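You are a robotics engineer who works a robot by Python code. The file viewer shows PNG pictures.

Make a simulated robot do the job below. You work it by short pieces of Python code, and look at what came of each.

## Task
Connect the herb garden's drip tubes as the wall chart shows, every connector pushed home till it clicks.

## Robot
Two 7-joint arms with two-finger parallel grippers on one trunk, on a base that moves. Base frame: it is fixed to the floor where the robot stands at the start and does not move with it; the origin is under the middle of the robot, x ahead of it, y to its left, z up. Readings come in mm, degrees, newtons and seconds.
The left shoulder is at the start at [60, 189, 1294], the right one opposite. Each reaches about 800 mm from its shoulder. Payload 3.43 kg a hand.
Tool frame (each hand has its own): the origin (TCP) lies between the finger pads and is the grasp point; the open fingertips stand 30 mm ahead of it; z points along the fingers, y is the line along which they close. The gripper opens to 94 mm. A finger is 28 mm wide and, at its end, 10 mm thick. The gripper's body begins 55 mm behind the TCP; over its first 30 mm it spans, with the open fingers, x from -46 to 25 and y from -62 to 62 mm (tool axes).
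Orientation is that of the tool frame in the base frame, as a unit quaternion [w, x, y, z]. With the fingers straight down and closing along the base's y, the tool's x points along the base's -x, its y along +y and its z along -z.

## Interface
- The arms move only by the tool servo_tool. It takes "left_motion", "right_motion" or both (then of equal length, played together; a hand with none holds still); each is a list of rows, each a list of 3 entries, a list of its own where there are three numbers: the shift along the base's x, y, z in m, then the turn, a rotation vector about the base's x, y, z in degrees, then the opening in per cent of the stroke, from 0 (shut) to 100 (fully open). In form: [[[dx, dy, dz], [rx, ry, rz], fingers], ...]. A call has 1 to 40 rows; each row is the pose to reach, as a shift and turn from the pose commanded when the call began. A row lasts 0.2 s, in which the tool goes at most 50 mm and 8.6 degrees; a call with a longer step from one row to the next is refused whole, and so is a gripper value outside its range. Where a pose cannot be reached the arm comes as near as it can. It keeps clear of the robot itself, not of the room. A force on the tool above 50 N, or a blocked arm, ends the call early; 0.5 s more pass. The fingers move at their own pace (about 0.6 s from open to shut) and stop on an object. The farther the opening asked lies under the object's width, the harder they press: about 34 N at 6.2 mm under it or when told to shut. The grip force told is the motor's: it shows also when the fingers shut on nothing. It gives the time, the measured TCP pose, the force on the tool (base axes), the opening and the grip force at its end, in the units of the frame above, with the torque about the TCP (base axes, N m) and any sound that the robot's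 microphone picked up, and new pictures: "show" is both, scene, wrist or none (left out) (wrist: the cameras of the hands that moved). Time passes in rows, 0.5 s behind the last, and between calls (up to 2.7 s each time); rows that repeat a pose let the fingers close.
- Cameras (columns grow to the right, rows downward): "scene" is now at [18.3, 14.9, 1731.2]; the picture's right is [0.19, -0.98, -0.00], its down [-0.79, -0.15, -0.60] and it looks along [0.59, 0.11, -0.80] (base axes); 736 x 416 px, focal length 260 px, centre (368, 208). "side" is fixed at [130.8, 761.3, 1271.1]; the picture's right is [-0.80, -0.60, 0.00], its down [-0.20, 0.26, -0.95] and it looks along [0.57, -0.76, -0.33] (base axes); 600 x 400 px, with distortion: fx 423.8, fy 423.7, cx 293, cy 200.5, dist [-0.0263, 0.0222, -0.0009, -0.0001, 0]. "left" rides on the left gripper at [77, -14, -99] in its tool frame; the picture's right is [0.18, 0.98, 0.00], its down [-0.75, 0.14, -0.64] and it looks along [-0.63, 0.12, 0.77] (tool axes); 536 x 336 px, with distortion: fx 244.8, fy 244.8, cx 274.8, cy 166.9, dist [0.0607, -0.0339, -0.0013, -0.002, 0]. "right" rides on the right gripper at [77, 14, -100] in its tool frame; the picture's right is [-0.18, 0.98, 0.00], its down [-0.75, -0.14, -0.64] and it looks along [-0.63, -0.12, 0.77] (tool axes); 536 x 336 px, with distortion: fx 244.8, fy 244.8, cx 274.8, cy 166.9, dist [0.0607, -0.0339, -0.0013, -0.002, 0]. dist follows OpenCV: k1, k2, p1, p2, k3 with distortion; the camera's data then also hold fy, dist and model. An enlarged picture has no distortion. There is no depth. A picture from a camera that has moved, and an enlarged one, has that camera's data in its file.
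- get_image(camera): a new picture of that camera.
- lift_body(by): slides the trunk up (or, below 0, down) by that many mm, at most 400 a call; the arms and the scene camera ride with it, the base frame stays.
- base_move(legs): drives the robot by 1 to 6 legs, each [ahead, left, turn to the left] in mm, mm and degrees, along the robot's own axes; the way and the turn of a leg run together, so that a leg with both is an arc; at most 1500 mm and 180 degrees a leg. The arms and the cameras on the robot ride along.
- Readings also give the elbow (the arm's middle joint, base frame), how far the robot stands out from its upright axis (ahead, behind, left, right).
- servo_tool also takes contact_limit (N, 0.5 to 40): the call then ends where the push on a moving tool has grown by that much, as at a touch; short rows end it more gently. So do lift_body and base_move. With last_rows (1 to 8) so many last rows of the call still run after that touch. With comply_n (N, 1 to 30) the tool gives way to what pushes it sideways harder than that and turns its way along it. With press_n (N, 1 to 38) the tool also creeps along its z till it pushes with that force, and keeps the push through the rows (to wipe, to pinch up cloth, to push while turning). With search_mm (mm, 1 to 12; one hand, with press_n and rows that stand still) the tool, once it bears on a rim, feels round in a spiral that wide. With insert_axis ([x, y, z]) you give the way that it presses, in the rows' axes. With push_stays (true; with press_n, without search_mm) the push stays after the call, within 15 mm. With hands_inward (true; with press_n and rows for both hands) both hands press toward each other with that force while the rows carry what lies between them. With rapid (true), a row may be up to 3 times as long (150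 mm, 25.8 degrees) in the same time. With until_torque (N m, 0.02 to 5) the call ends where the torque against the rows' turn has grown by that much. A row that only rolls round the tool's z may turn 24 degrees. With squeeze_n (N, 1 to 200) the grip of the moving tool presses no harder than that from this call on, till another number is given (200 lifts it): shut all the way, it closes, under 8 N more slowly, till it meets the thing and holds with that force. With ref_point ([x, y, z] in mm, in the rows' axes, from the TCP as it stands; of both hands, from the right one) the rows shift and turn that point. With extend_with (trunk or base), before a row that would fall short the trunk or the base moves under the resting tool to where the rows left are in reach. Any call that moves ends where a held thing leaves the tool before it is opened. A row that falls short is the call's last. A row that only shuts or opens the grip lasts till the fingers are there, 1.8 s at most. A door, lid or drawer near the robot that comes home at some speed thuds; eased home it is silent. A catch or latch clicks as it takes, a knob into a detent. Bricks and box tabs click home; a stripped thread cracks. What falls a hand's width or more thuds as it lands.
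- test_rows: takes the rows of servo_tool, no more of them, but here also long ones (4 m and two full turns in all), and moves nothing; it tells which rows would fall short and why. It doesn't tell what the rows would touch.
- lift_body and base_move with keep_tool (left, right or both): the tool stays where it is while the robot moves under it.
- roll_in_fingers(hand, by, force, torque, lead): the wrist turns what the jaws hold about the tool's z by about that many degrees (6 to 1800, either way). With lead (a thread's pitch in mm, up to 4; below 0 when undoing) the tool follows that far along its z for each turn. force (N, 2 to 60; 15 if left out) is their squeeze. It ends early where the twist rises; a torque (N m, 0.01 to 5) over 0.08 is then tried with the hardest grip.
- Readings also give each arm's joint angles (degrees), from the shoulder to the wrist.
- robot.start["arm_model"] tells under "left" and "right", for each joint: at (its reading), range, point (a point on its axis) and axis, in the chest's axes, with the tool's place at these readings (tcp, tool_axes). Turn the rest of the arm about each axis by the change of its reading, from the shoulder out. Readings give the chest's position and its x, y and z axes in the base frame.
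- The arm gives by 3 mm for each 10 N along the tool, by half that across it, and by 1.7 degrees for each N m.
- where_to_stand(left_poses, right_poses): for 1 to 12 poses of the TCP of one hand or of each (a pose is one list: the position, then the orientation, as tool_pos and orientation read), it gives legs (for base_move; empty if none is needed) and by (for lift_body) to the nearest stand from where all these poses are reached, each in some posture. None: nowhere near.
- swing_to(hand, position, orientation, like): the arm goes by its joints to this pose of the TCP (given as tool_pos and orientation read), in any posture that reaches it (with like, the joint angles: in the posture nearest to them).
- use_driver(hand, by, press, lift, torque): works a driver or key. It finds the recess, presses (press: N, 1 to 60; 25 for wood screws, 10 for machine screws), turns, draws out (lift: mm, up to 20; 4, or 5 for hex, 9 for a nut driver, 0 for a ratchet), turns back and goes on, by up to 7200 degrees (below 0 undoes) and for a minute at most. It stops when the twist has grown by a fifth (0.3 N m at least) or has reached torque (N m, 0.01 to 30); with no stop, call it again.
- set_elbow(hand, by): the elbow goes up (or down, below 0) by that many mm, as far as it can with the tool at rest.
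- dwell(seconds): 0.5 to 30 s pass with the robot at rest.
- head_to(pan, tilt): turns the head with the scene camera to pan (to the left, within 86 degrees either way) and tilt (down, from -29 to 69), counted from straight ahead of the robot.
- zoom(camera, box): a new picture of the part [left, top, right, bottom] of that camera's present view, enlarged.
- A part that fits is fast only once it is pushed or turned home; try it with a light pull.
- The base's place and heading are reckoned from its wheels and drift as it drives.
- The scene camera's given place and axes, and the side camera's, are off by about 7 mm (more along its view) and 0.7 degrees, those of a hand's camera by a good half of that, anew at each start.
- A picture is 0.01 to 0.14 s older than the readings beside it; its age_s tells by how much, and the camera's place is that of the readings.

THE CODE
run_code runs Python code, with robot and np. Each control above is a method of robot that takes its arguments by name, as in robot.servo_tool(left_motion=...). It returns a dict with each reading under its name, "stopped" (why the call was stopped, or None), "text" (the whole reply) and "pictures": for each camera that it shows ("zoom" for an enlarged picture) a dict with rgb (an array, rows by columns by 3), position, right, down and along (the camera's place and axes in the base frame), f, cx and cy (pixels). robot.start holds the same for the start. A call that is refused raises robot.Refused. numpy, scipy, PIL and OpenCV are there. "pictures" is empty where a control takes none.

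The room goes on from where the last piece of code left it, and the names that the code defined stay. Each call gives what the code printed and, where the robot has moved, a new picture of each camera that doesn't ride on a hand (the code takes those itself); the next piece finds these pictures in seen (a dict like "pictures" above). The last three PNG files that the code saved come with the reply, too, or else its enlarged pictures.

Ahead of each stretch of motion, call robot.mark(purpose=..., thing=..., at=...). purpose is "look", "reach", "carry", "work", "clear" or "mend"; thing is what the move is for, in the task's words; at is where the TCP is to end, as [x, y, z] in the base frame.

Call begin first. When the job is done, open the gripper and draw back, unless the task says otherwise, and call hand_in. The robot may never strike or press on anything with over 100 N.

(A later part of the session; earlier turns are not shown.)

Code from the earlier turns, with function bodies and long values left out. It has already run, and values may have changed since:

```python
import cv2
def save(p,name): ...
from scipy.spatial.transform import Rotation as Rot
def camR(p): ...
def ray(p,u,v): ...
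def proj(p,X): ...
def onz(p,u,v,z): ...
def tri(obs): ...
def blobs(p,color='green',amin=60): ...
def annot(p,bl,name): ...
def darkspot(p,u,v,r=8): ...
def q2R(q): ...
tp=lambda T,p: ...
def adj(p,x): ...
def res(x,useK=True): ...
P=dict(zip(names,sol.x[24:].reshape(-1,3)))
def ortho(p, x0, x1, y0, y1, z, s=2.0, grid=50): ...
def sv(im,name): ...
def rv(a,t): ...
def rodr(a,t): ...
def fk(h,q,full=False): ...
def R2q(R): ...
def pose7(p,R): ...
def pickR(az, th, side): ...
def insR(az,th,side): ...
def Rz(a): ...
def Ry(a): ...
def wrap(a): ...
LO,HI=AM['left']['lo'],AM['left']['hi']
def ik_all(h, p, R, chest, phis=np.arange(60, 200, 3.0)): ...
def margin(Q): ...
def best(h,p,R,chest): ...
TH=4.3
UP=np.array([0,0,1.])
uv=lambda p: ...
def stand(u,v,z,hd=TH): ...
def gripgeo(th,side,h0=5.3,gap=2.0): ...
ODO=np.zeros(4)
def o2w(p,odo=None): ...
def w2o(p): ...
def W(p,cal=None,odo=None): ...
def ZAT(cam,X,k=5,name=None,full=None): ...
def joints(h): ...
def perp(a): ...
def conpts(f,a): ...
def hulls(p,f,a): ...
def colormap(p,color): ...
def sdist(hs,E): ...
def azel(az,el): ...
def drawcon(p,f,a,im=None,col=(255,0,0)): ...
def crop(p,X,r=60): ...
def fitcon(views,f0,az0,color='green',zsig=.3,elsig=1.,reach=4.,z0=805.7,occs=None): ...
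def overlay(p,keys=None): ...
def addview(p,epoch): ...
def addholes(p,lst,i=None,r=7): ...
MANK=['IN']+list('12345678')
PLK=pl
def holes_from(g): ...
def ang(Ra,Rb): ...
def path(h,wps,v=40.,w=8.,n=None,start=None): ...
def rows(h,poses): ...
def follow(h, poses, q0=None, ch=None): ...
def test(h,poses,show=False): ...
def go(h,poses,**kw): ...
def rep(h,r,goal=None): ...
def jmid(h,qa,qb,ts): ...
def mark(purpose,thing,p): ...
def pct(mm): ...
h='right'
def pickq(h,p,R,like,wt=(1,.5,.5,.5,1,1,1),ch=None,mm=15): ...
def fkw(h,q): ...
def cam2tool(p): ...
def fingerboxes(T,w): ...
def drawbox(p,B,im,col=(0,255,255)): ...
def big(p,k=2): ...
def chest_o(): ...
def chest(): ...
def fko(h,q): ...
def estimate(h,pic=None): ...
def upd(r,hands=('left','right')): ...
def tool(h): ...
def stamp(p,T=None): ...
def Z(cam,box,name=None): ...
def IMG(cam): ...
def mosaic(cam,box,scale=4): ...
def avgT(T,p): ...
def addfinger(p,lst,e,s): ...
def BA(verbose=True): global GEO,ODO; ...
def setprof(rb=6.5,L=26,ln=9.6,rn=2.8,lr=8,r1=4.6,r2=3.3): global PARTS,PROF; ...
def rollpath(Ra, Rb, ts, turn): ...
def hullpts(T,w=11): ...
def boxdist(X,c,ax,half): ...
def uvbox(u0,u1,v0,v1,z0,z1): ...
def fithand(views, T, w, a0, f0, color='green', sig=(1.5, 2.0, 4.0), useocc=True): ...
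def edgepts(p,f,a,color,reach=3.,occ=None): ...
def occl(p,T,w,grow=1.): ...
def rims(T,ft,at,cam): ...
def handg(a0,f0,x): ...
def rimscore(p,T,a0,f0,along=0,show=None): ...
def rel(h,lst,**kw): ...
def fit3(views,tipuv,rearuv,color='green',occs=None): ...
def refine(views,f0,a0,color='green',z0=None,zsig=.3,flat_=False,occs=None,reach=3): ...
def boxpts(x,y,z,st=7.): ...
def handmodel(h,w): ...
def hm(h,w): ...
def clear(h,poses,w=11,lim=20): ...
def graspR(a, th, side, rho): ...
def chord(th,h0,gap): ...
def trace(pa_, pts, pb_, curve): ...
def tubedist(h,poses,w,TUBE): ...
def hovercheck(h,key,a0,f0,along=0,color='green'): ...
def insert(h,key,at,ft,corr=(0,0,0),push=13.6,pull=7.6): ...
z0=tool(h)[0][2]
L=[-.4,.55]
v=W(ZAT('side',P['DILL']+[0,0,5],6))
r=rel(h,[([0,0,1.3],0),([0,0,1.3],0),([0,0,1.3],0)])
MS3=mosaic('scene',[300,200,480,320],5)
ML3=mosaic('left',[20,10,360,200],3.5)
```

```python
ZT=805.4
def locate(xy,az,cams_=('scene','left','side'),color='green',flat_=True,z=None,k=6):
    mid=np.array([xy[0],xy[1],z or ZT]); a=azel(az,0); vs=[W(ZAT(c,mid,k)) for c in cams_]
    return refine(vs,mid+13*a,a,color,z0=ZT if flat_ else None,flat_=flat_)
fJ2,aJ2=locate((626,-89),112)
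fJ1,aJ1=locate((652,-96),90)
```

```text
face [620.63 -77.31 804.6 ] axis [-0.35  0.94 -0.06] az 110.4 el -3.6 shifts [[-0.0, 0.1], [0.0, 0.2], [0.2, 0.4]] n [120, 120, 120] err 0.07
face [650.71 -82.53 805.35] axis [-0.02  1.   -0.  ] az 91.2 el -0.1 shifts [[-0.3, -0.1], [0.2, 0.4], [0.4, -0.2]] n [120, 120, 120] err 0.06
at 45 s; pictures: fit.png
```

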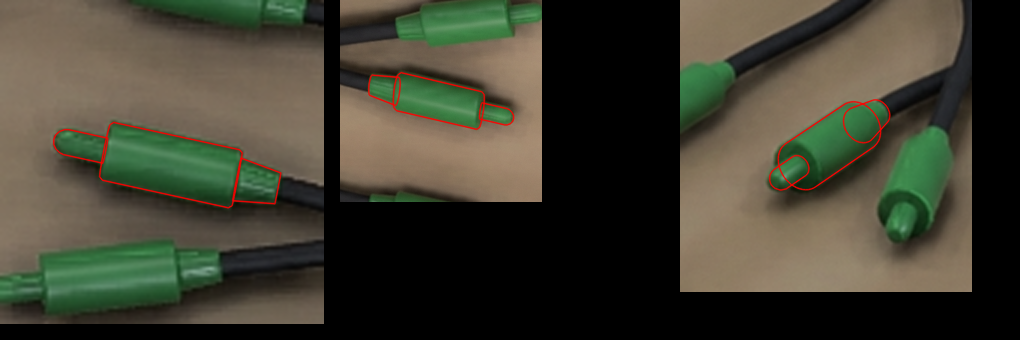

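```python
def fkw(h,q):
    p,R=fko(h,q); return o2w(p),Rz(ODO[3])@R
def jway(h,qa,qb,pts,ts,gs=None):
    return [(p,fkw(h,qa+(qb-qa)*t)[1],None if gs is None else g) for p,t,g in zip(pts,ts,gs or [None]*len(ts))]
th,side=45,-1
a_t,face_t=gripgeo(th,side,5.2,2.2)
Rg=pickR(91.2,th,side); pg=fJ1-Rg@face_t; ppre=pg+[0,8,35]
q0=joints(h); qB=pickq(h,ppre,Rg,np.array([-10,25,70,70,-75,-55,15])); print(qB,pg)
p0,R0_=tool(h)
wp=[(p0-R0_[:,2]*25+[0,0,4],R0_,pct(24),22)]+jway(h,q0,qB,[[845,-335,1000],[770,-250,985],[690,-150,930]],[.15,.45,.8],[pct(24),pct(22),pct(19)])+[(ppre,Rg,pct(16))]
ps=path(h,wp); test(h,ps); print(clear(h,ps,24))
for az in(0,10,20,30):
    R=insR(TH+az,th,side); p=P['7']-R@face_t; print(az,clear(h,[(p,R)]),pickq(h,p,R,np.array([10,45,50,50,-60,-35,-140])))
```

```text
[ -8.72  43.2   51.43  73.38 -90.4  -43.79  17.1 ] [ 651.41 -115.84  831.27]
37 rows; margins [35, 32, 31, 31, 34, 36, 40, 43, 45, 42, 40, 39, 39, 40, 42, 44, 45, 41, 44, 43, 40, 39, 39, 34, 30, 27, 25, 28, 26, 29, 32, 35, 39, 44, 49, 54, 57] end [ -9.  50.  37.  85. -86. -44.  11.]
right hand would fall short: row 26, 27, 28, 29, 30, 31, 32, 33, 34, 35, 36, 37 (row 26: joint 7 at its end (1 is at the shoulder); short by 2.0 mm and 75.0 degrees; another posture of the arm reaches the last pose; with extend_with the robot looks for a place from which the rows are in reach)
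{'tip/blocks': 12.1}
0 {'tip/manifold': 2.3, 'body/printer': 17.1} [  19.6    36.47   74.85   37.18  -50.    -18.   -145.53]
10 {'tip/manifold': 2.3, 'body/printer': 17.1} [  23.35   44.14   56.55   52.31  -62.12  -26.06 -145.42]
20 {'tip/manifold': 2.3, 'body/printer': 17.1} [  26.45   53.54   38.39   62.57  -75.16  -31.99 -143.95]
30 {'tip/manifold': 2.3, 'body/printer': 17.1} [  28.78   60.24   28.97   62.29  -91.42  -37.2  -137.58]
at 45 s; pictures: scene, side
```

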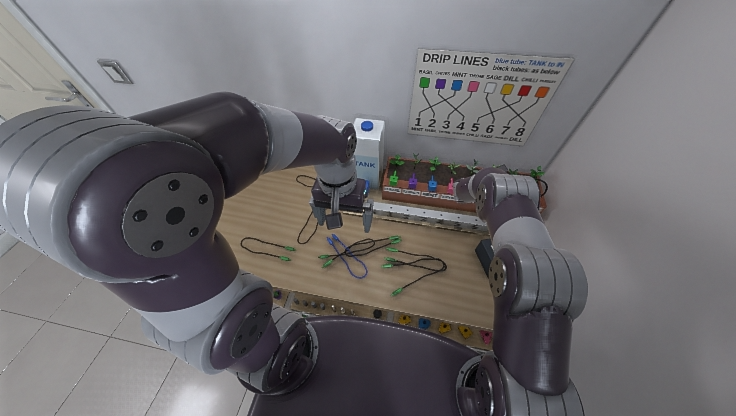

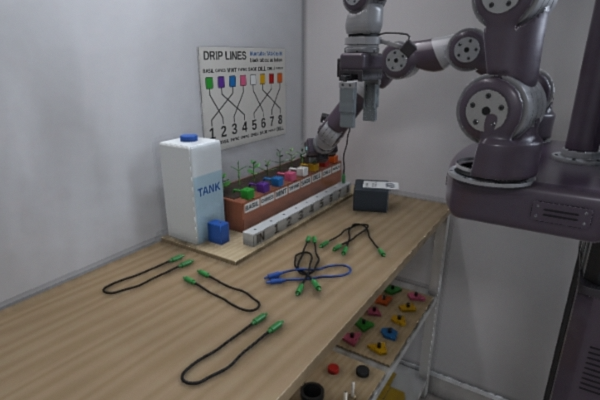

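```python
def sim(h,poses,q0=None,k3=.0,ch=None):
    q=(joints(h) if q0 is None else q0).astype(float).copy(); ch=chest() if ch is None else ch; Rc=Rz(ch[3]); out=[]
    pp,Rp=fk(h,q)
    for ps in poses:
        pt=Rc.T@(ps[0]-ch[:3]); Rt=Rc.T@ps[1]
        for it in range(4):
            p,R,pts,axs=fk(h,q,True); J=np.vstack([np.cross(axs,p-pts).T/200,axs.T])
            e=np.r_[(pt-p)/200,Rot.from_matrix(Rt@R.T).as_rotvec()]*(.5 if it==0 else 1)
            Ji=J.T@np.linalg.inv(J@J.T+.002*np.eye(6)); m=np.minimum(q-LO,HI-q); g=np.radians(((LO+HI)/2-q)/(HI-LO)*k3+np.where(m<12,(12-m)*np.sign((LO+HI)/2-q)*.5,0))
            q=np.clip(q+np.degrees(Ji@e+(np.eye(7)-Ji@J)@g),LO,HI)
        p,R=fk(h,q); out.append((q.copy(),np.linalg.norm(p-pt),ang(R,Rt)))
    return out
for q,e1,e2 in sim(h,ps,k3=5)[::2]: print(q.round(),round(e1,1),round(e2,1))
```

```text
[ -4.  54.  31.  59.  79. -41. 136.] 0.0 0.0
[ -6.  46.  36.  66.  71. -43. 137.] 0.0 0.0
[ -7.  39.  41.  74.  59. -47. 136.] 0.0 0.0
[ -8.  35.  44.  81.  49. -50. 131.] 0.0 0.0
[ -9.  33.  46.  86.  39. -56. 126.] 0.0 0.0
[ -9.  32.  48.  90.  30. -62. 119.] 0.0 0.0
[ -8.  32.  49.  94.  21. -66. 110.] 0.0 0.0
[ -8.  32.  49.  97.  13. -68.  99.] 0.0 0.0
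[ -7.  31.  48. 100.   5. -68.  88.] 0.0 0.0
[ -6.  31.  49. 102.  -4. -70.  77.] 0.0 0.0
[ -4.  33.  49. 102. -14. -72.  66.] 0.0 0.0
[ -2.  34.  48. 102. -24. -72.  54.] 0.0 0.0
[ -2.  36.  47. 102. -32. -68.  44.] 0.0 0.0
[ -2.  37.  45. 102. -40. -63.  34.] 0.0 0.0
[ -4.  37.  42. 101. -46. -56.  26.] 0.0 0.0
[ -4.  40.  40.  99. -56. -53.  19.] 0.0 0.0
[ -5.  45.  37.  95. -67. -50.  14.] 0.0 0.0
[ -7.  50.  34.  91. -78. -46.  11.] 0.0 0.0
[ -9.  53.  32.  89. -85. -44.   9.] 0.0 0.0
at 45 s; pictures: none, as the robot has not moved
```

```python
def rows(h,poses):
    p0,R0=tool(h); Ro=Rz(ODO[3]).T; out=[]; prev=np.zeros(3)
    for p,R,g in poses:
        v=np.degrees(Rot.from_matrix(R@R0.T).as_rotvec()); n=np.linalg.norm(v)
        if n>1e-6:
            v2=v*(n-360)/n
            if np.linalg.norm(v2-prev)<np.linalg.norm(v-prev): v=v2
        prev=v; out.append([(Ro@(p-p0)/1000).tolist(),(Ro@v).tolist(),float(g)])
    return out
def test(h,poses,show=False):
    s=sim(h,poses,k3=5); print(len(poses),'rows; min margin %d'%min(margin(q) for q,_,_ in s),'min |j6| %d'%min(abs(q[5]) for q,_,_ in s),'err %.1f'%max(e for _,e,_ in s),'end',s[-1][0].round())
    if show:
        for q,_,_ in s[::2]: print(q.round())
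    t=robot.test_rows(**{h+'_motion':rows(h,poses[:40])})['text']; print(t); return 'every row' in t
def ypr(R):
    z=R[:,2]; az=np.degrees(np.arctan2(z[1],z[0])); pit=np.degrees(np.arcsin(-z[2])); M=fromypr(az,pit,0).T@R; return np.array([az,pit,np.degrees(np.arctan2(M[1,0],M[0,0]))])
def fromypr(az,pit,ro): return Rz(az)@Ry(90+pit)@Rz(ro)   # roll 0: camera underneath, +-180: on top
print(ypr(R0_),ypr(Rg))
y0=ypr(R0_); y0[2]%=360; y1=ypr(Rg)
wp=[(p0-R0_[:,2]*25+[0,0,4],R0_,pct(24),22)]+[(p,fromypr(*(y0+(y1-y0)*t)),pct(g)) for p,t,g in(([845,-335,1000],.12,24),([770,-250,985],.45,22),([690,-150,930],.8,19))]+[(ppre,Rg,pct(16))]
ps=path(h,wp); test(h,ps,True); print(clear(h,ps,24))
```

```text
[-40.62  32.36 179.76] [91.2 45.  -0. ]
38 rows; min margin 34 min |j6| 38 err 0.0 end [ -9.  53.  33.  88. -85. -44.  10.]
[ -4.  54.  31.  59.  79. -41. 136.]
[ -6.  44.  36.  68.  71. -40. 138.]
[ -6.  34.  42.  77.  57. -39. 137.]
[ -6.  29.  45.  84.  44. -40. 135.]
[ -6.  26.  48.  89.  30. -43. 133.]
[ -5.  25.  48.  93.  18. -46. 128.]
[ -3.  25.  47.  97.   7. -47. 121.]
[ -2.  25.  45. 100.  -3. -46. 113.]
[ -1.  26.  43. 102. -12. -44. 105.]
[ -1.  27.  42. 104. -21. -46.  95.]
[ -0.  29.  42. 104. -29. -50.  85.]
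[  0.  31.  41. 104. -36. -52.  74.]
[ -0.  33.  40. 104. -44. -52.  64.]
[ -1.  35.  39. 103. -51. -50.  55.]
[ -3.  37.  37. 101. -57. -47.  46.]
[ -4.  40.  36.  99. -64. -45.  38.]
[ -5.  44.  35.  96. -71. -46.  28.]
[ -6.  48.  34.  92. -77. -46.  19.]
[ -8.  52.  33.  89. -84. -44.  12.]
every row is in reach
{'tip/blocks': 12.0}
at 45 s; pictures: scene, side
```

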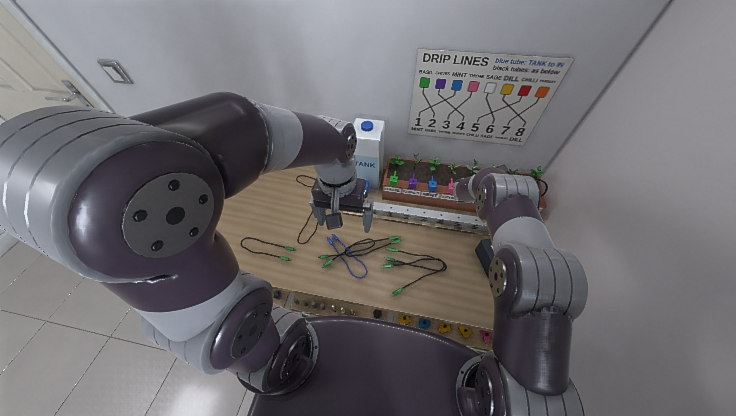

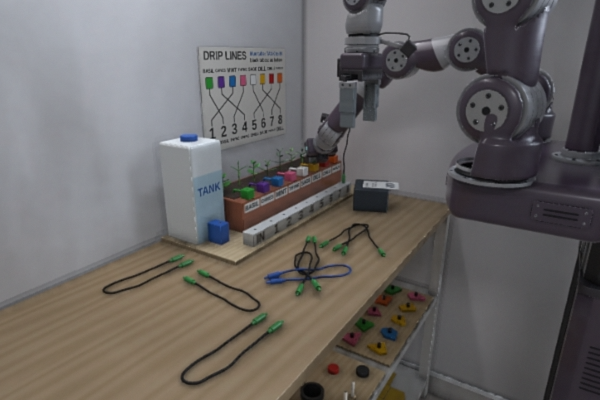

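```python
def release(h,what,to,g=24,dz=-1.2):
    mark('clear',what,to); return rel(h,[([0,0,dz],pct(g)),([0,0,dz],pct(g))])
release(h,'connector in DILL',wp[0][0])
ps=path(h,wp); mark('reach','connector of the next black tube',pg); go(h,ps)
T=tool(h); vs=[W(ZAT('right',fJ1-12*aJ1,4)),W(ZAT('left',fJ1,6)),W(ZAT('side',fJ1,6))]
f,a_=refine(vs,fJ1,aJ1,z0=ZT,flat_=True); print(f-fJ1)
a=Z('side',[280,100,400,215],'z1.png'); b=Z('scene',[440,120,580,240],'z2.png')
```

```text
t 46.2 pos [ 919.21 -382.03  960.56]  F [-0.6, 0.6, 0.0] M [-0.02, -0.02, 0.02] w 23.5 grip 0.1 q [ -3.  56.  30.  57.  79. -40. 136.] chest z 1199.3 stopped None ["right joints allow a turn about the tool's z of: [60.0, -310.0]"]
t 54.3 pos [ 650.46 -108.04  865.85] err [-0.95 -0.2  -0.42] 0.6deg F [0.1, -0.3, 0.3] M [0.01, -0.02, -0.03] w 16.2 grip 0.2 q [ -9.  40.  57.  70. -91. -43.  19.] chest z 1200.3 stopped None ["right joints allow a turn about the tool's z of: [160.0, -210.0]"]
face [650.58 -79.98 805.5 ] axis [-0.02  1.   -0.01] az 91.1 el -0.4 shifts [[0.1, -0.4], [2.0, 0.6], [-0.7, 0.4]] n [106, 120, 120] err 0.10
[-0.13  2.55  0.15]
at 54 s; pictures: scene, side, fit.png, z1.png, z2.png
```

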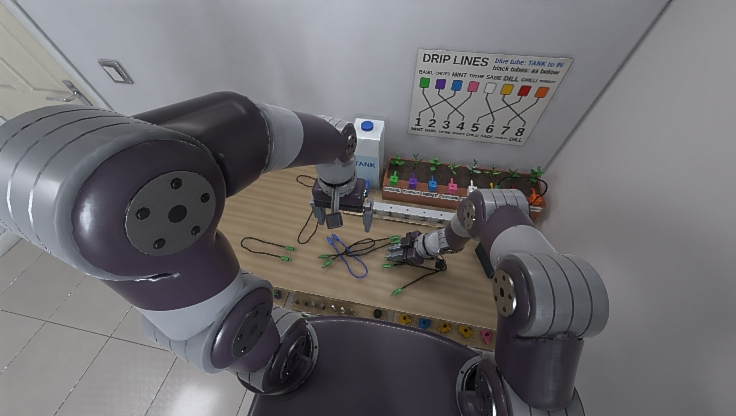

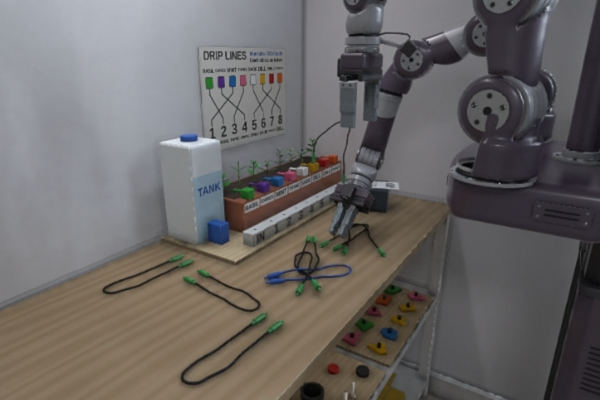

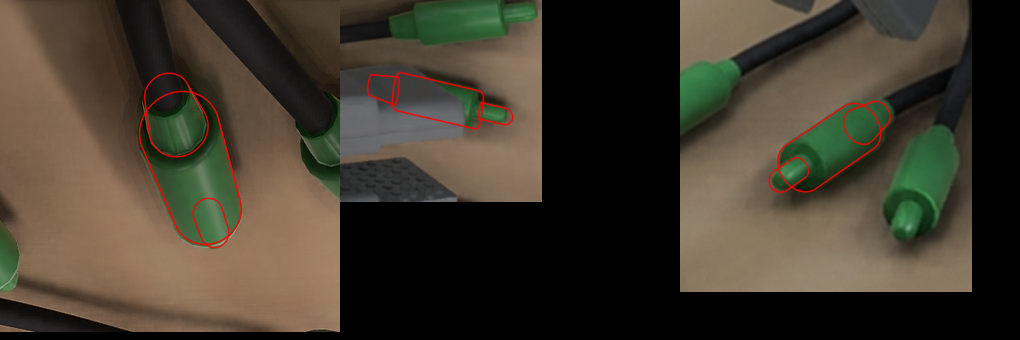

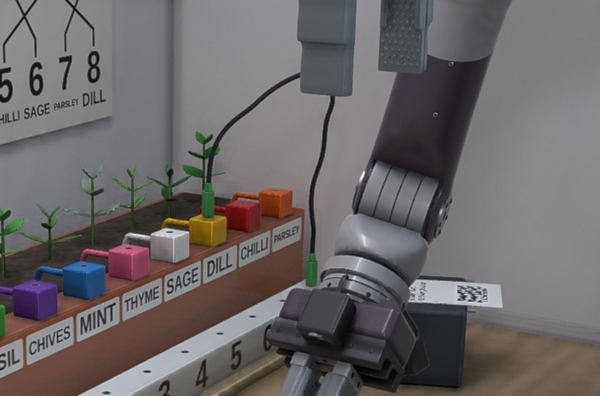

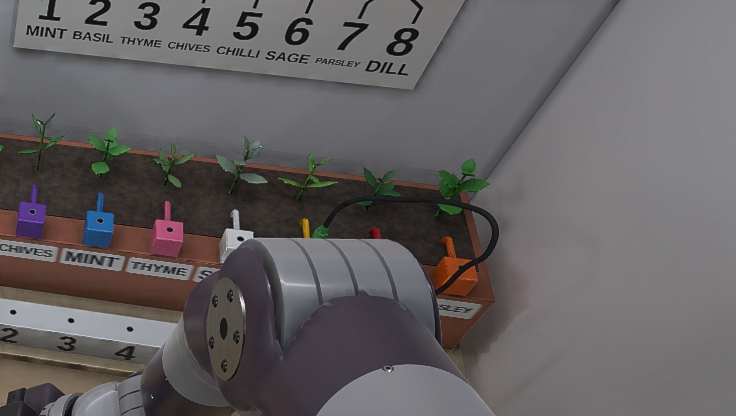

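```python
def grab(h,pg,Rg,g,off=(0,0,0),lim=4,back=None):
    p0=tool(h)[0]; H=np.linalg.norm(p0-pg); off=np.array(off,float); u=UP if back is None else back
    ds=[d for d in np.arange(H-4,9,-4.9)]+[6,3.2,1.2,0]
    lat=p0-pg-u*((p0-pg)@u); H=(p0-pg)@u; ds=[d for d in np.arange(H-3,8,-4.8)]+[5.5,3,1.2,0]
    ps=[(pg+u*d+lat*np.clip((d-12)/(H-12),0,1)**1.5+off,Rg,pct(g)) for d in ds]+[(pg,Rg,0)]*3
    return go(h,ps,contact_limit=lim)
f=fJ1+[0,1.,0]; pg=f-Rg@face_t
r=grab(h,pg,Rg,16,off=(.5,0,0))
T=tool(h); v1=ZAT('right',tp(T,face_t-12*a_t),5); at,ft,im=rimscore(W(v1),T,a_t,face_t,0); sv(im,'z1.png'); _=ZAT('side',f,6,'z2.png')
```

```text
t 57.1 pos [ 652.49 -114.31  831.49] err [1.09 0.53 0.22] 0.2deg F [0.2, -0.3, 0.6] M [-0.01, 0.04, 0.0] w 10.3 grip 34.2 q [ -8.  48.  56.  64. -91. -44.  17.] chest z 1200.3 stopped None ["right joints allow a turn about the tool's z of: [170.0, -210.0]"]
rim fit [[179.7, 0.1, 3.0], [177.1, -0.7, -0.6], [175.8, 0.1, 3.6]]
at 57 s; pictures: scene, side, z1.png, z2.png
```

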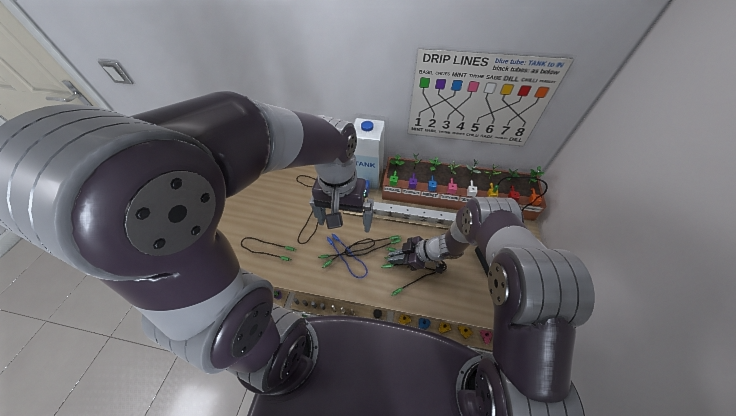

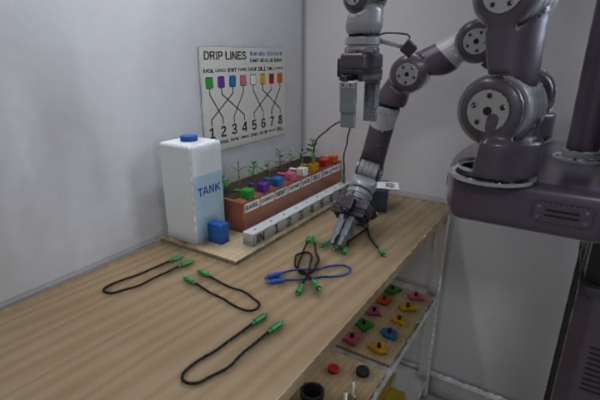

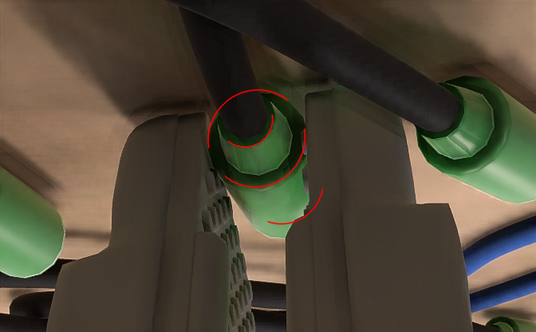

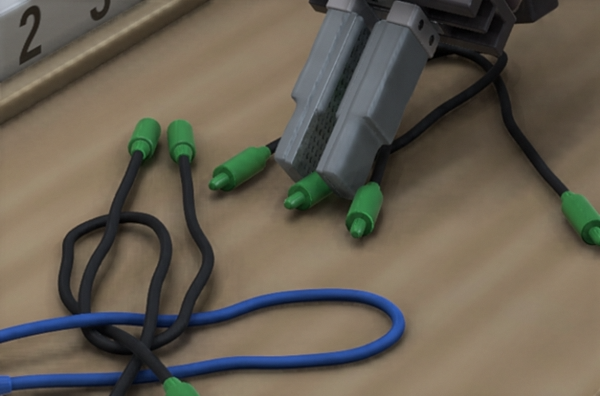

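```python
def yway(R0,R1,dro,pts,ts,gs=None,ta=None,tp_=None):
    y0=ypr(R0); y1=ypr(R1); y1[0]=y0[0]+wrap(y1[0]-y0[0]); y1[2]=y1[2]+360*np.round((y0[2]+dro-y1[2])/360)
    return [(p,fromypr(*(y0+(y1-y0)*np.array([t if ta is None else ta[i],t if tp_ is None else tp_[i],t]))),None if gs is None else pct(gs[i])) for i,(p,t) in enumerate(zip(pts,ts))]
p0,R0_=tool(h); Ri=insR(TH+15,th,side)
wp=[(p0+[0,0,30],R0_,0,25)]+yway(R0_,Ri,-180,[[660,-140,940],[690,-215,1010],[730,-300,1020],[765,-365,1000]],[.12,.45,.78,1])
ps=path(h,wp)
if test(h,ps,True):
    mark('carry','connector to port 7',P['7']-Ri@face_t); go(h,ps)
    a=Z('side',[270,90,450,270],'z1.png'); b=ZAT('left',[740,-300,880],2,'z2.png'); save(big(IMG('right')),'z3.png')
```

```text
20 rows; min margin 21 min |j6| 27 err 0.0 end [  18.    9.   62.   85.  -58.  -27. -150.]
[ -8.  48.  53.  68. -90. -44.  16.]
[ -6.  35.  51.  83. -88. -43.   6.]
[ -3.  24.  49.  92. -88. -41. -10.]
[  0.  17.  48.  98. -85. -39. -27.]
[  4.  13.  49. 100. -81. -38. -47.]
[  7.  10.  50. 101. -78. -36. -66.]
[ 10.   8.  51. 100. -75. -33. -84.]
[  13.    6.   55.   97.  -69.  -32. -105.]
[  15.    6.   57.   93.  -66.  -29. -124.]
[  18.    8.   62.   86.  -60.  -27. -144.]
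every row is in reach
t 61.5 pos [ 764.33 -365.89  998.04] err [-0.67 -0.89 -1.96] 0.4deg F [-0.1, -0.1, 0.6] M [0.01, 0.05, 0.02] w 10.3 grip 33.6 q [  19.   -5.   86.   65.  -76.  -24. -131.] chest z 1203.0 stopped None ["right joints allow a turn about the tool's z of: [340.0, -50.0]"]
at 62 s; pictures: scene, side, z1.png, z2.png, z3.png
```

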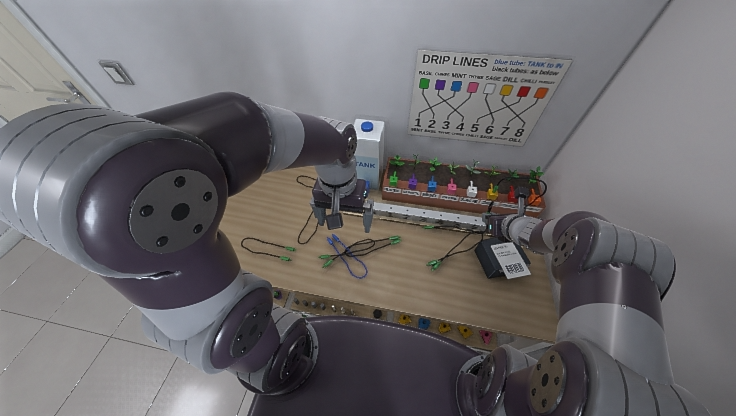

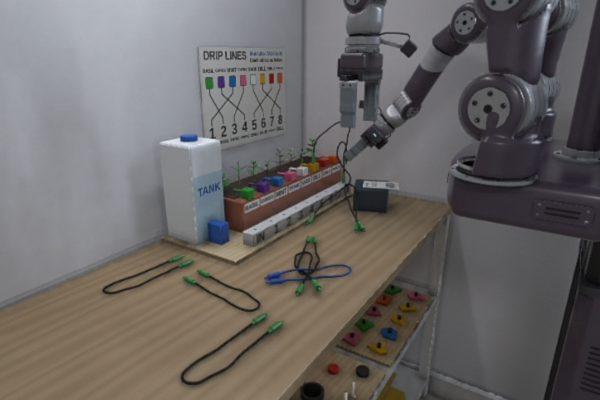

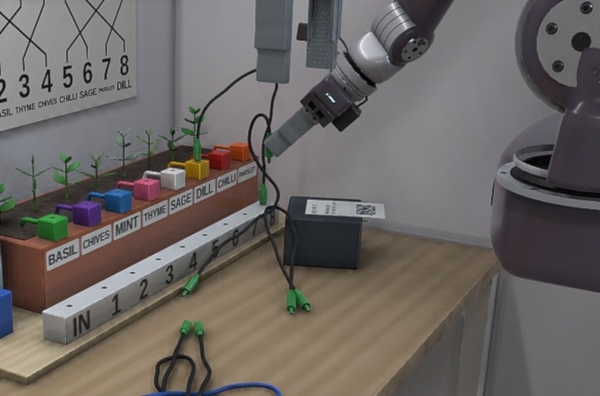

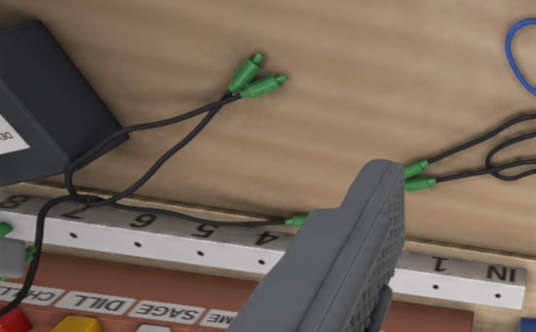

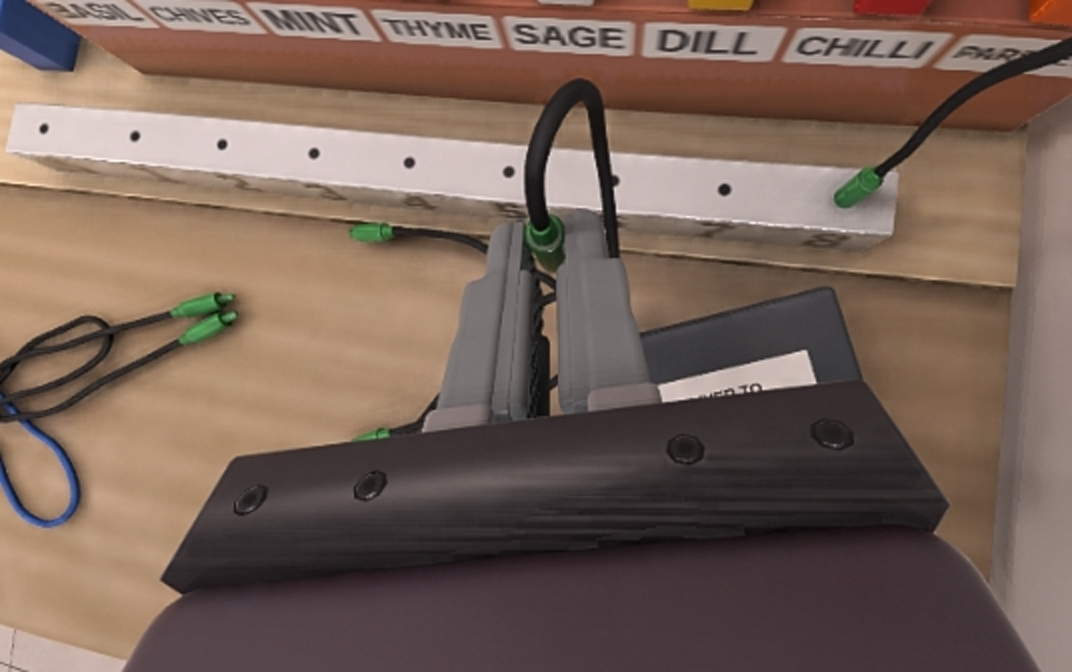

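```python
a=Z('side',[300,135,385,240],'z1.png'); b=ZAT('left',[740,-310,870],3.5,'z2.png'); c_=Z('scene',[415,200,505,280],'z3.png')
```

```text
at 62 s; pictures: z1.png, z2.png, z3.png
```

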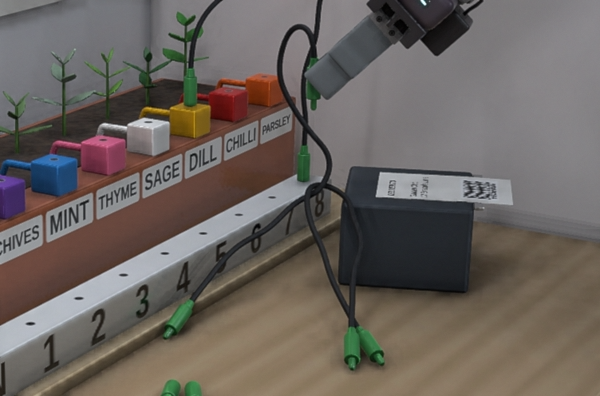

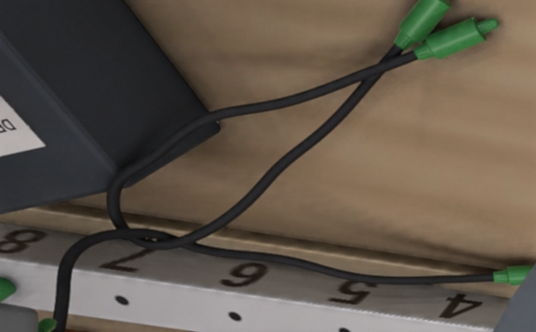

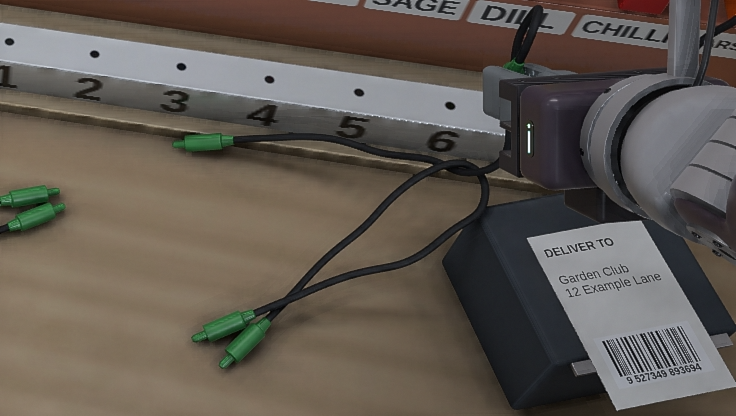

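```python
p0,R0_=tool(h)
ps=path(h,[([735,-320,1055],R0_),([715,-275,1125],R0_)],v=22)
if test(h,ps,True):
    mark('mend','free the held tube from the hooked one',ps[-1][0]); go(h,ps)
    a=Z('side',[270,70,450,270],'z1.png'); b=ZAT('left',[740,-260,850],2.5,'z2.png'); c_=Z('scene',[385,180,525,300],'z3.png')
```

```text
9 rows; min margin 6 min |j6| 14 err 0.1 end [   2.  -10.   42.  113.  -55.  -15. -139.]
[  18.   -5.   83.   70.  -73.  -24. -134.]
[  14.  -10.   76.   83.  -66.  -22. -137.]
[  10.  -12.   65.   95.  -60.  -20. -141.]
[   5.  -12.   52.  106.  -56.  -17. -141.]
[   2.  -10.   42.  113.  -55.  -15. -139.]
every row is in reach
t 64.4 pos [ 716.52 -273.59 1127.86] err [1.52 1.41 2.86] 0.1deg F [-0.6, -0.4, -0.2] M [-0.02, 0.04, 0.02] w 10.3 grip 33.9 q [   2.  -12.   45.  111.  -58.  -14. -135.] chest z 1200.0 stopped None ["right joints allow a turn about the tool's z of: [330.0, -50.0]"]
at 65 s; pictures: scene, side, z1.png, z2.png, z3.png
```

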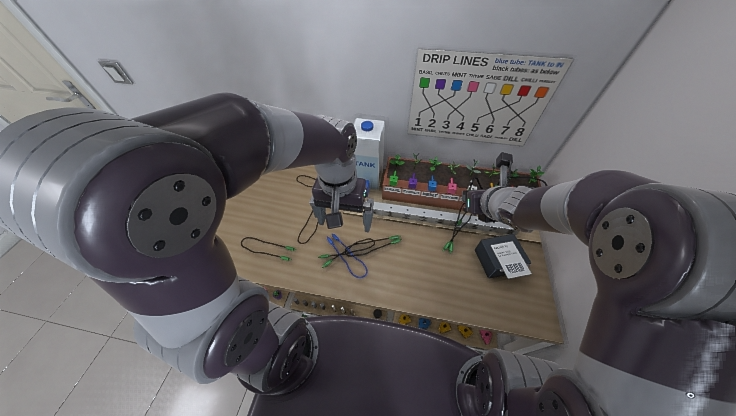

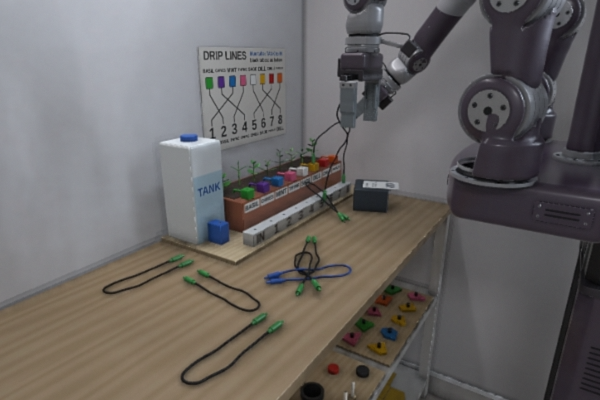

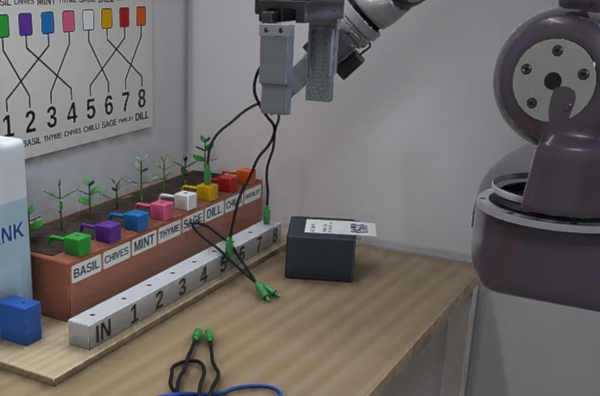

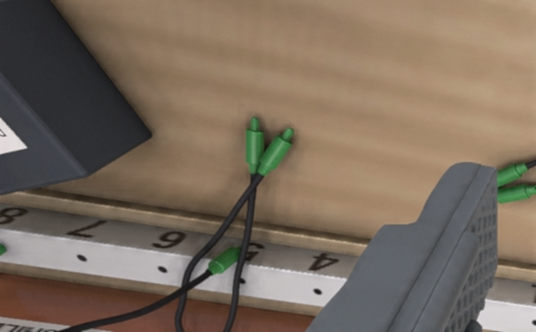

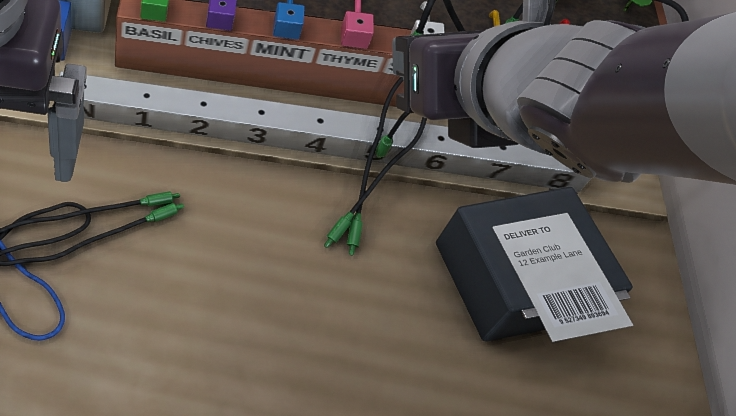

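```python
print(tri([(W(a),229,248),(W(b),225,260),(W(c_),384,146)]))
print(tri([(W(a),261,289),(W(b),277,153),(W(c_),339,230)]))
a2=Z('side',[295,160,375,230],'z1.png'); b2=ZAT('left',[820,-290,870],3.5,'z2.png'); full=IMG('right'); save(big(full),'z3.png')
```

```text
(array([ 830.5 , -304.8 ,  856.31]), [0.2, 0.7, 0.5])
(array([ 748.9 , -275.34,  812.53]), [2.2, 1.2, 2.5])
at 65 s; pictures: z1.png, z2.png, z3.png
```

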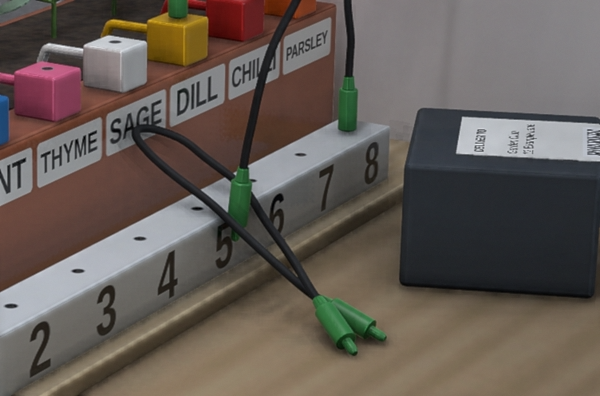

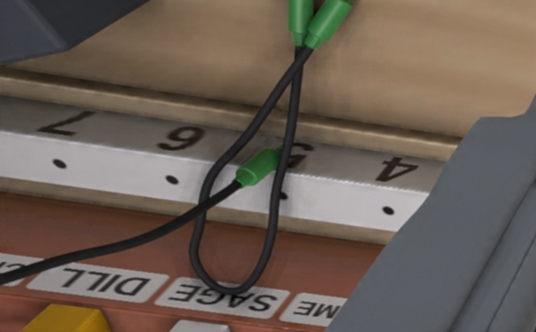

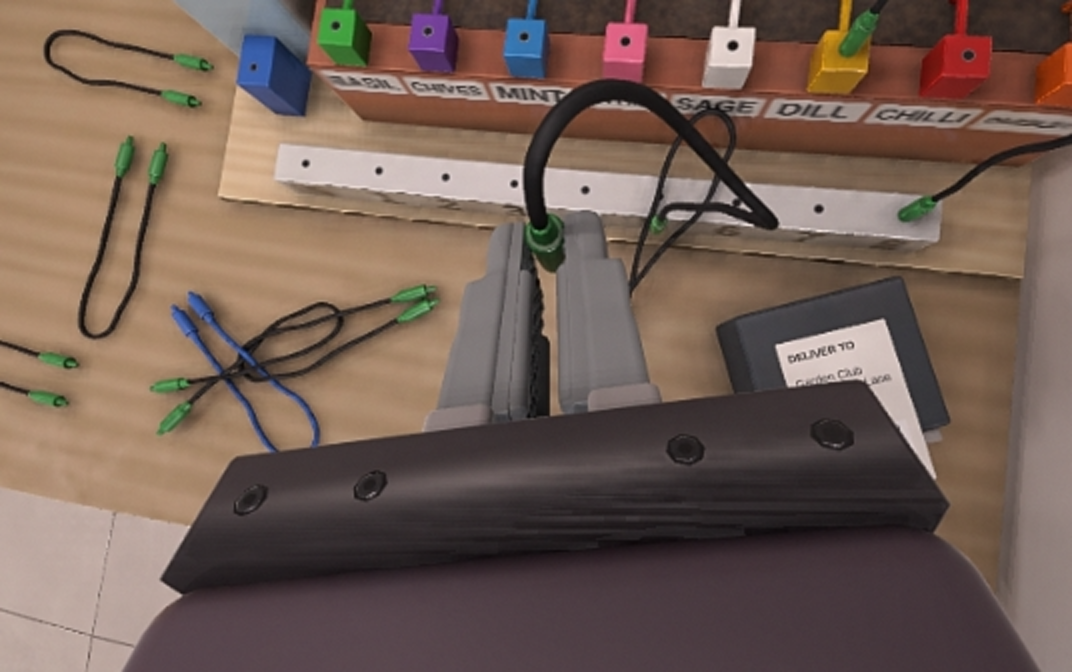

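```python
p0,R0_=tool(h)
ps=path(h,[([706,-280,1166],R0_),([668,-304,1160],R0_),([655,-306,1115],R0_),([672,-316,1070],R0_),([730,-352,1010],R0_)],v=20)
ok=test(h,ps,True)
```

```text
15 rows; min margin 4 min |j6| 13 err 0.0 end [  18.    8.   53.  102.  -47.  -32. -163.]
[   2.   -9.   37.  115.  -61.  -14. -132.]
[   4.   -8.   25.  124.  -72.  -14. -122.]
[   9.  -12.   25.  131.  -71.  -18. -128.]
[  10.  -14.   35.  130.  -52.  -22. -149.]
[  11.   -8.   41.  126.  -42.  -28. -162.]
[  14.   -3.   48.  118.  -41.  -31. -165.]
[  16.    3.   52.  108.  -44.  -32. -164.]
[  18.    8.   53.  102.  -47.  -32. -163.]
every row is in reach
at 65 s; pictures: scene, side
```

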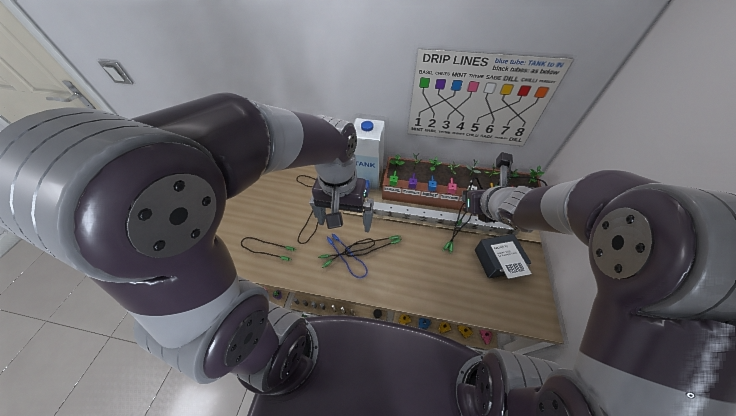

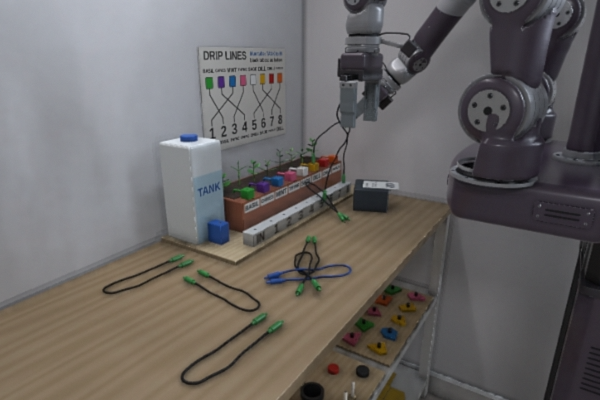

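```python
mark('carry','connector to port 7',P['7']-Ri@face_t); go(h,ps)
a=Z('side',[280,110,420,250],'z1.png'); b=ZAT('left',[770,-330,860],2.5,'z2.png'); save(big(IMG('right')),'z3.png')
```

```text
t 68.3 pos [ 729.92 -352.86 1007.84] err [-0.08 -0.86 -2.16] 0.0deg F [0.1, -0.6, 0.4] M [0.05, 0.02, -0.02] w 10.3 grip 34.4 q [  18.    6.   58.   98.  -48.  -31. -161.] chest z 1203.2 stopped None ["right joints allow a turn about the tool's z of: [340.0, -40.0]"]
at 69 s; pictures: scene, side, z1.png, z2.png, z3.png
```

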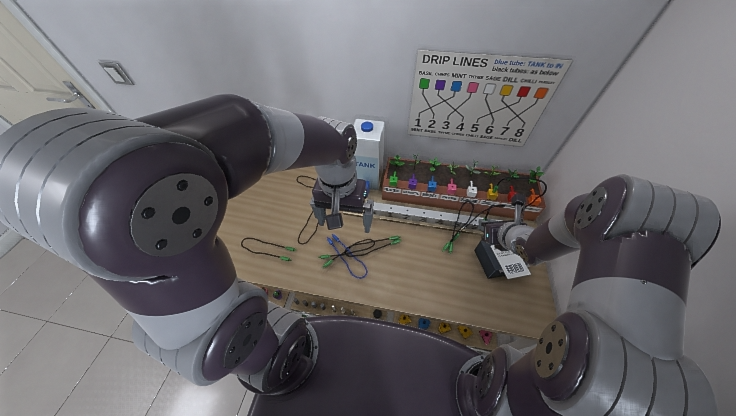

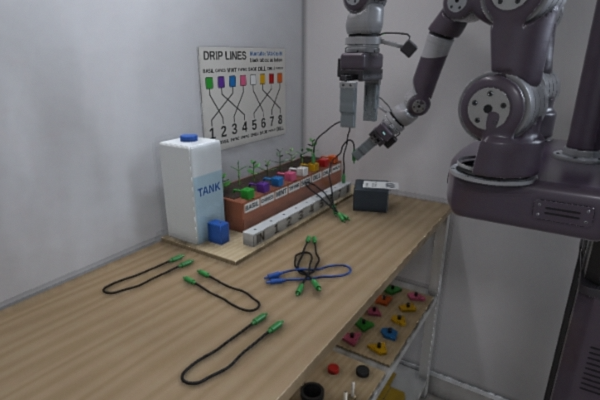

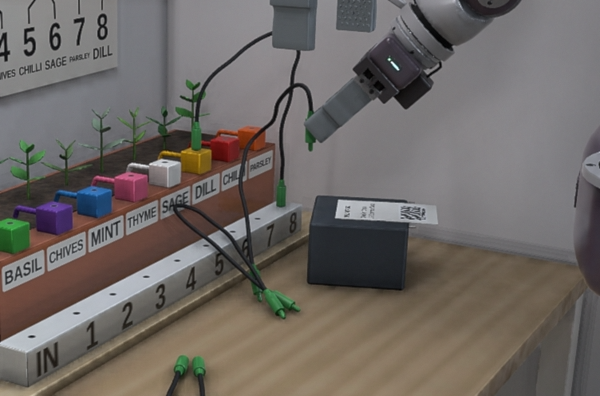

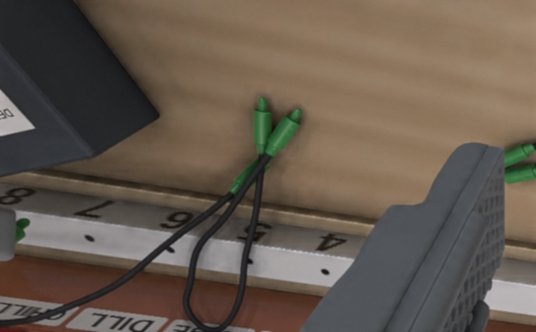

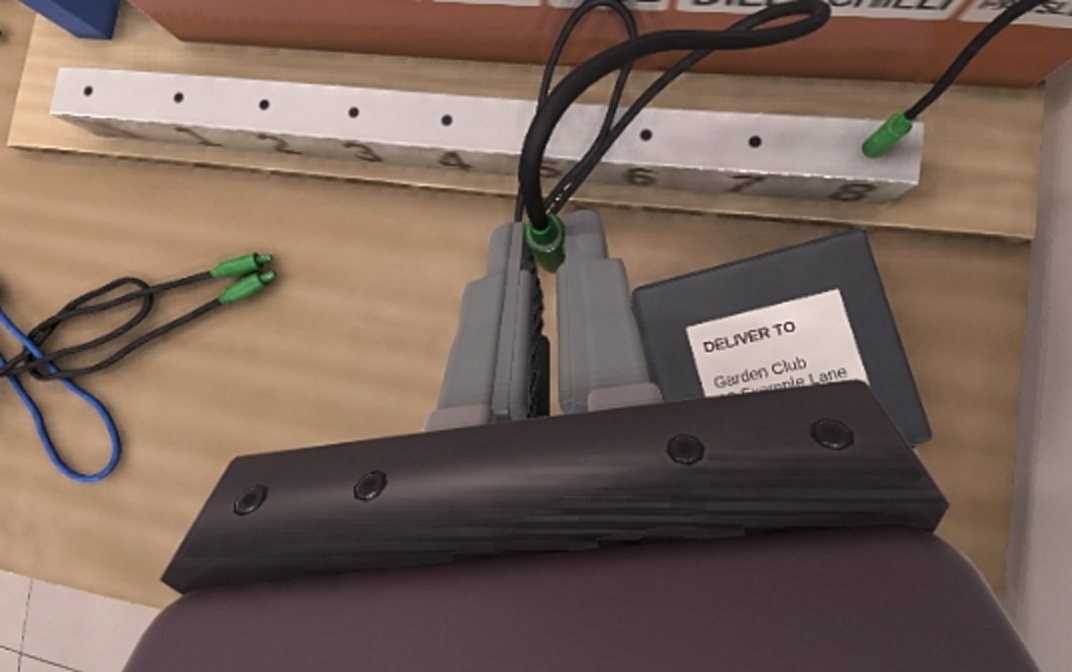

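```python
def rimscore(p,T,a0,f0,along=0,show=None):
    g=cv2.GaussianBlur(p['rgb'].astype(np.float32),(0,0),1.2); gx=cv2.Sobel(g,-1,1,0); gy=cv2.Sobel(g,-1,0,1); best=[]
    for ac in np.arange(-3,3.1,.15):
        for tu in np.arange(-9,9.1,.5):
            ft,at=handg(a0,f0,[along,ac,tu]); s=0
            for j,A in enumerate(rims(T,ft,at,p['position'])):
                u=proj(p,A); t=np.gradient(u,axis=0); t/=np.linalg.norm(t,axis=1)[:,None]; I=np.round(u).astype(int).clip(0,[g.shape[1]-1,g.shape[0]-1])
                d=np.minimum(np.linalg.norm(gx[I[:,1],I[:,0]]*t[:,1:2]-gy[I[:,1],I[:,0]]*t[:,0:1],axis=1),70)
                s+=1.3*np.sort(d)[-10:].mean() if j==0 else d.mean()
            best.append((s-.25*tu*tu,ac,tu))
    best.sort(reverse=True); print('rim fit',np.array(best[:3]).round(1).tolist()); ft,at=handg(a0,f0,[along,*np.mean(best[:2],0)[1:]])
    im=p['rgb'].copy()
    for A in rims(T,ft,at,p['position']): cv2.polylines(im,[np.round(proj(p,A)*8).astype(np.int32)],False,(255,0,0),1,cv2.LINE_AA,3)
    return at,ft,im
def hovercheck(h,key,a0,f0,along=0,others=None):
    T=tool(h); v1=W(ZAT(h,tp(T,f0-12*a0),6)); at,ft,im=rimscore(v1,T,a0,f0,along)
    tip=tp(T,ft+10.2*at); print('tip-hole',tip-P[key],'axis',T[1]@at)
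    out=[cv2.resize(im[:,80:456],(453,400))]
    for cam in others or('side','scene','left' if h=='right' else 'right'):
        v=W(ZAT(cam,P[key]+[0,0,15],6)); px=v['f']/((tip-v['position'])@v['along']); b2=big(crop(v,P[key]+[0,0,12],int(round(25*px))),5)
        if b2['rgb'].size==0: continue
        im2=drawcon(b2,tp(T,ft),T[1]@at); cv2.drawMarker(im2,tuple(np.round(proj(b2,P[key])).astype(int)),(255,255,0),0,9); out.append(cv2.resize(im2,(400,400)))
    sv(np.hstack(out),'z1.png'); full=IMG(h); sv(overlay(big(full),[k for k in MANK+PLK+['TANK'] if np.linalg.norm(P[k]-P[key])<220]),'z2.png')
    return at,ft
ph=P['7']+[0,0,22]-Ri@face_t; p0,R0_=tool(h)
ps=path(h,[([800,-405,965],Ri),(ph+[-6,0,14],Ri,0,22),(ph,Ri,0,14)],v=28)
if test(h,ps):
    print(clear(h,ps)); go(h,ps); at,ft=hovercheck(h,'7',a_t,face_t); _=Z('side',[280,120,400,240],'z3.png')
```

```text
9 rows; min margin 12 min |j6| 29 err 0.0 end [  25.   49.   38.   69.  -66.  -30. -148.]
every row is in reach
{}
t 70.8 pos [ 840.56 -434.26  902.93] err [-1.16 -0.26  0.56] 0.4deg F [0.0, 1.2, 0.2] M [-0.06, 0.0, 0.02] w 10.3 grip 34.0 q [  25.   47.   42.   66.  -65.  -30. -148.] chest z 1203.2 stopped None ["right joints allow a turn about the tool's z of: [330.0, -70.0]"]
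rim fit [[189.9, -0.5, -2.5], [189.5, -0.3, -2.5], [189.1, -0.5, -2.0]]
tip-hole [-2.56 -0.93 12.47] axis [-0.04 -0.01 -1.  ]
at 71 s; pictures: scene, side, z1.png, z2.png, z3.png
```

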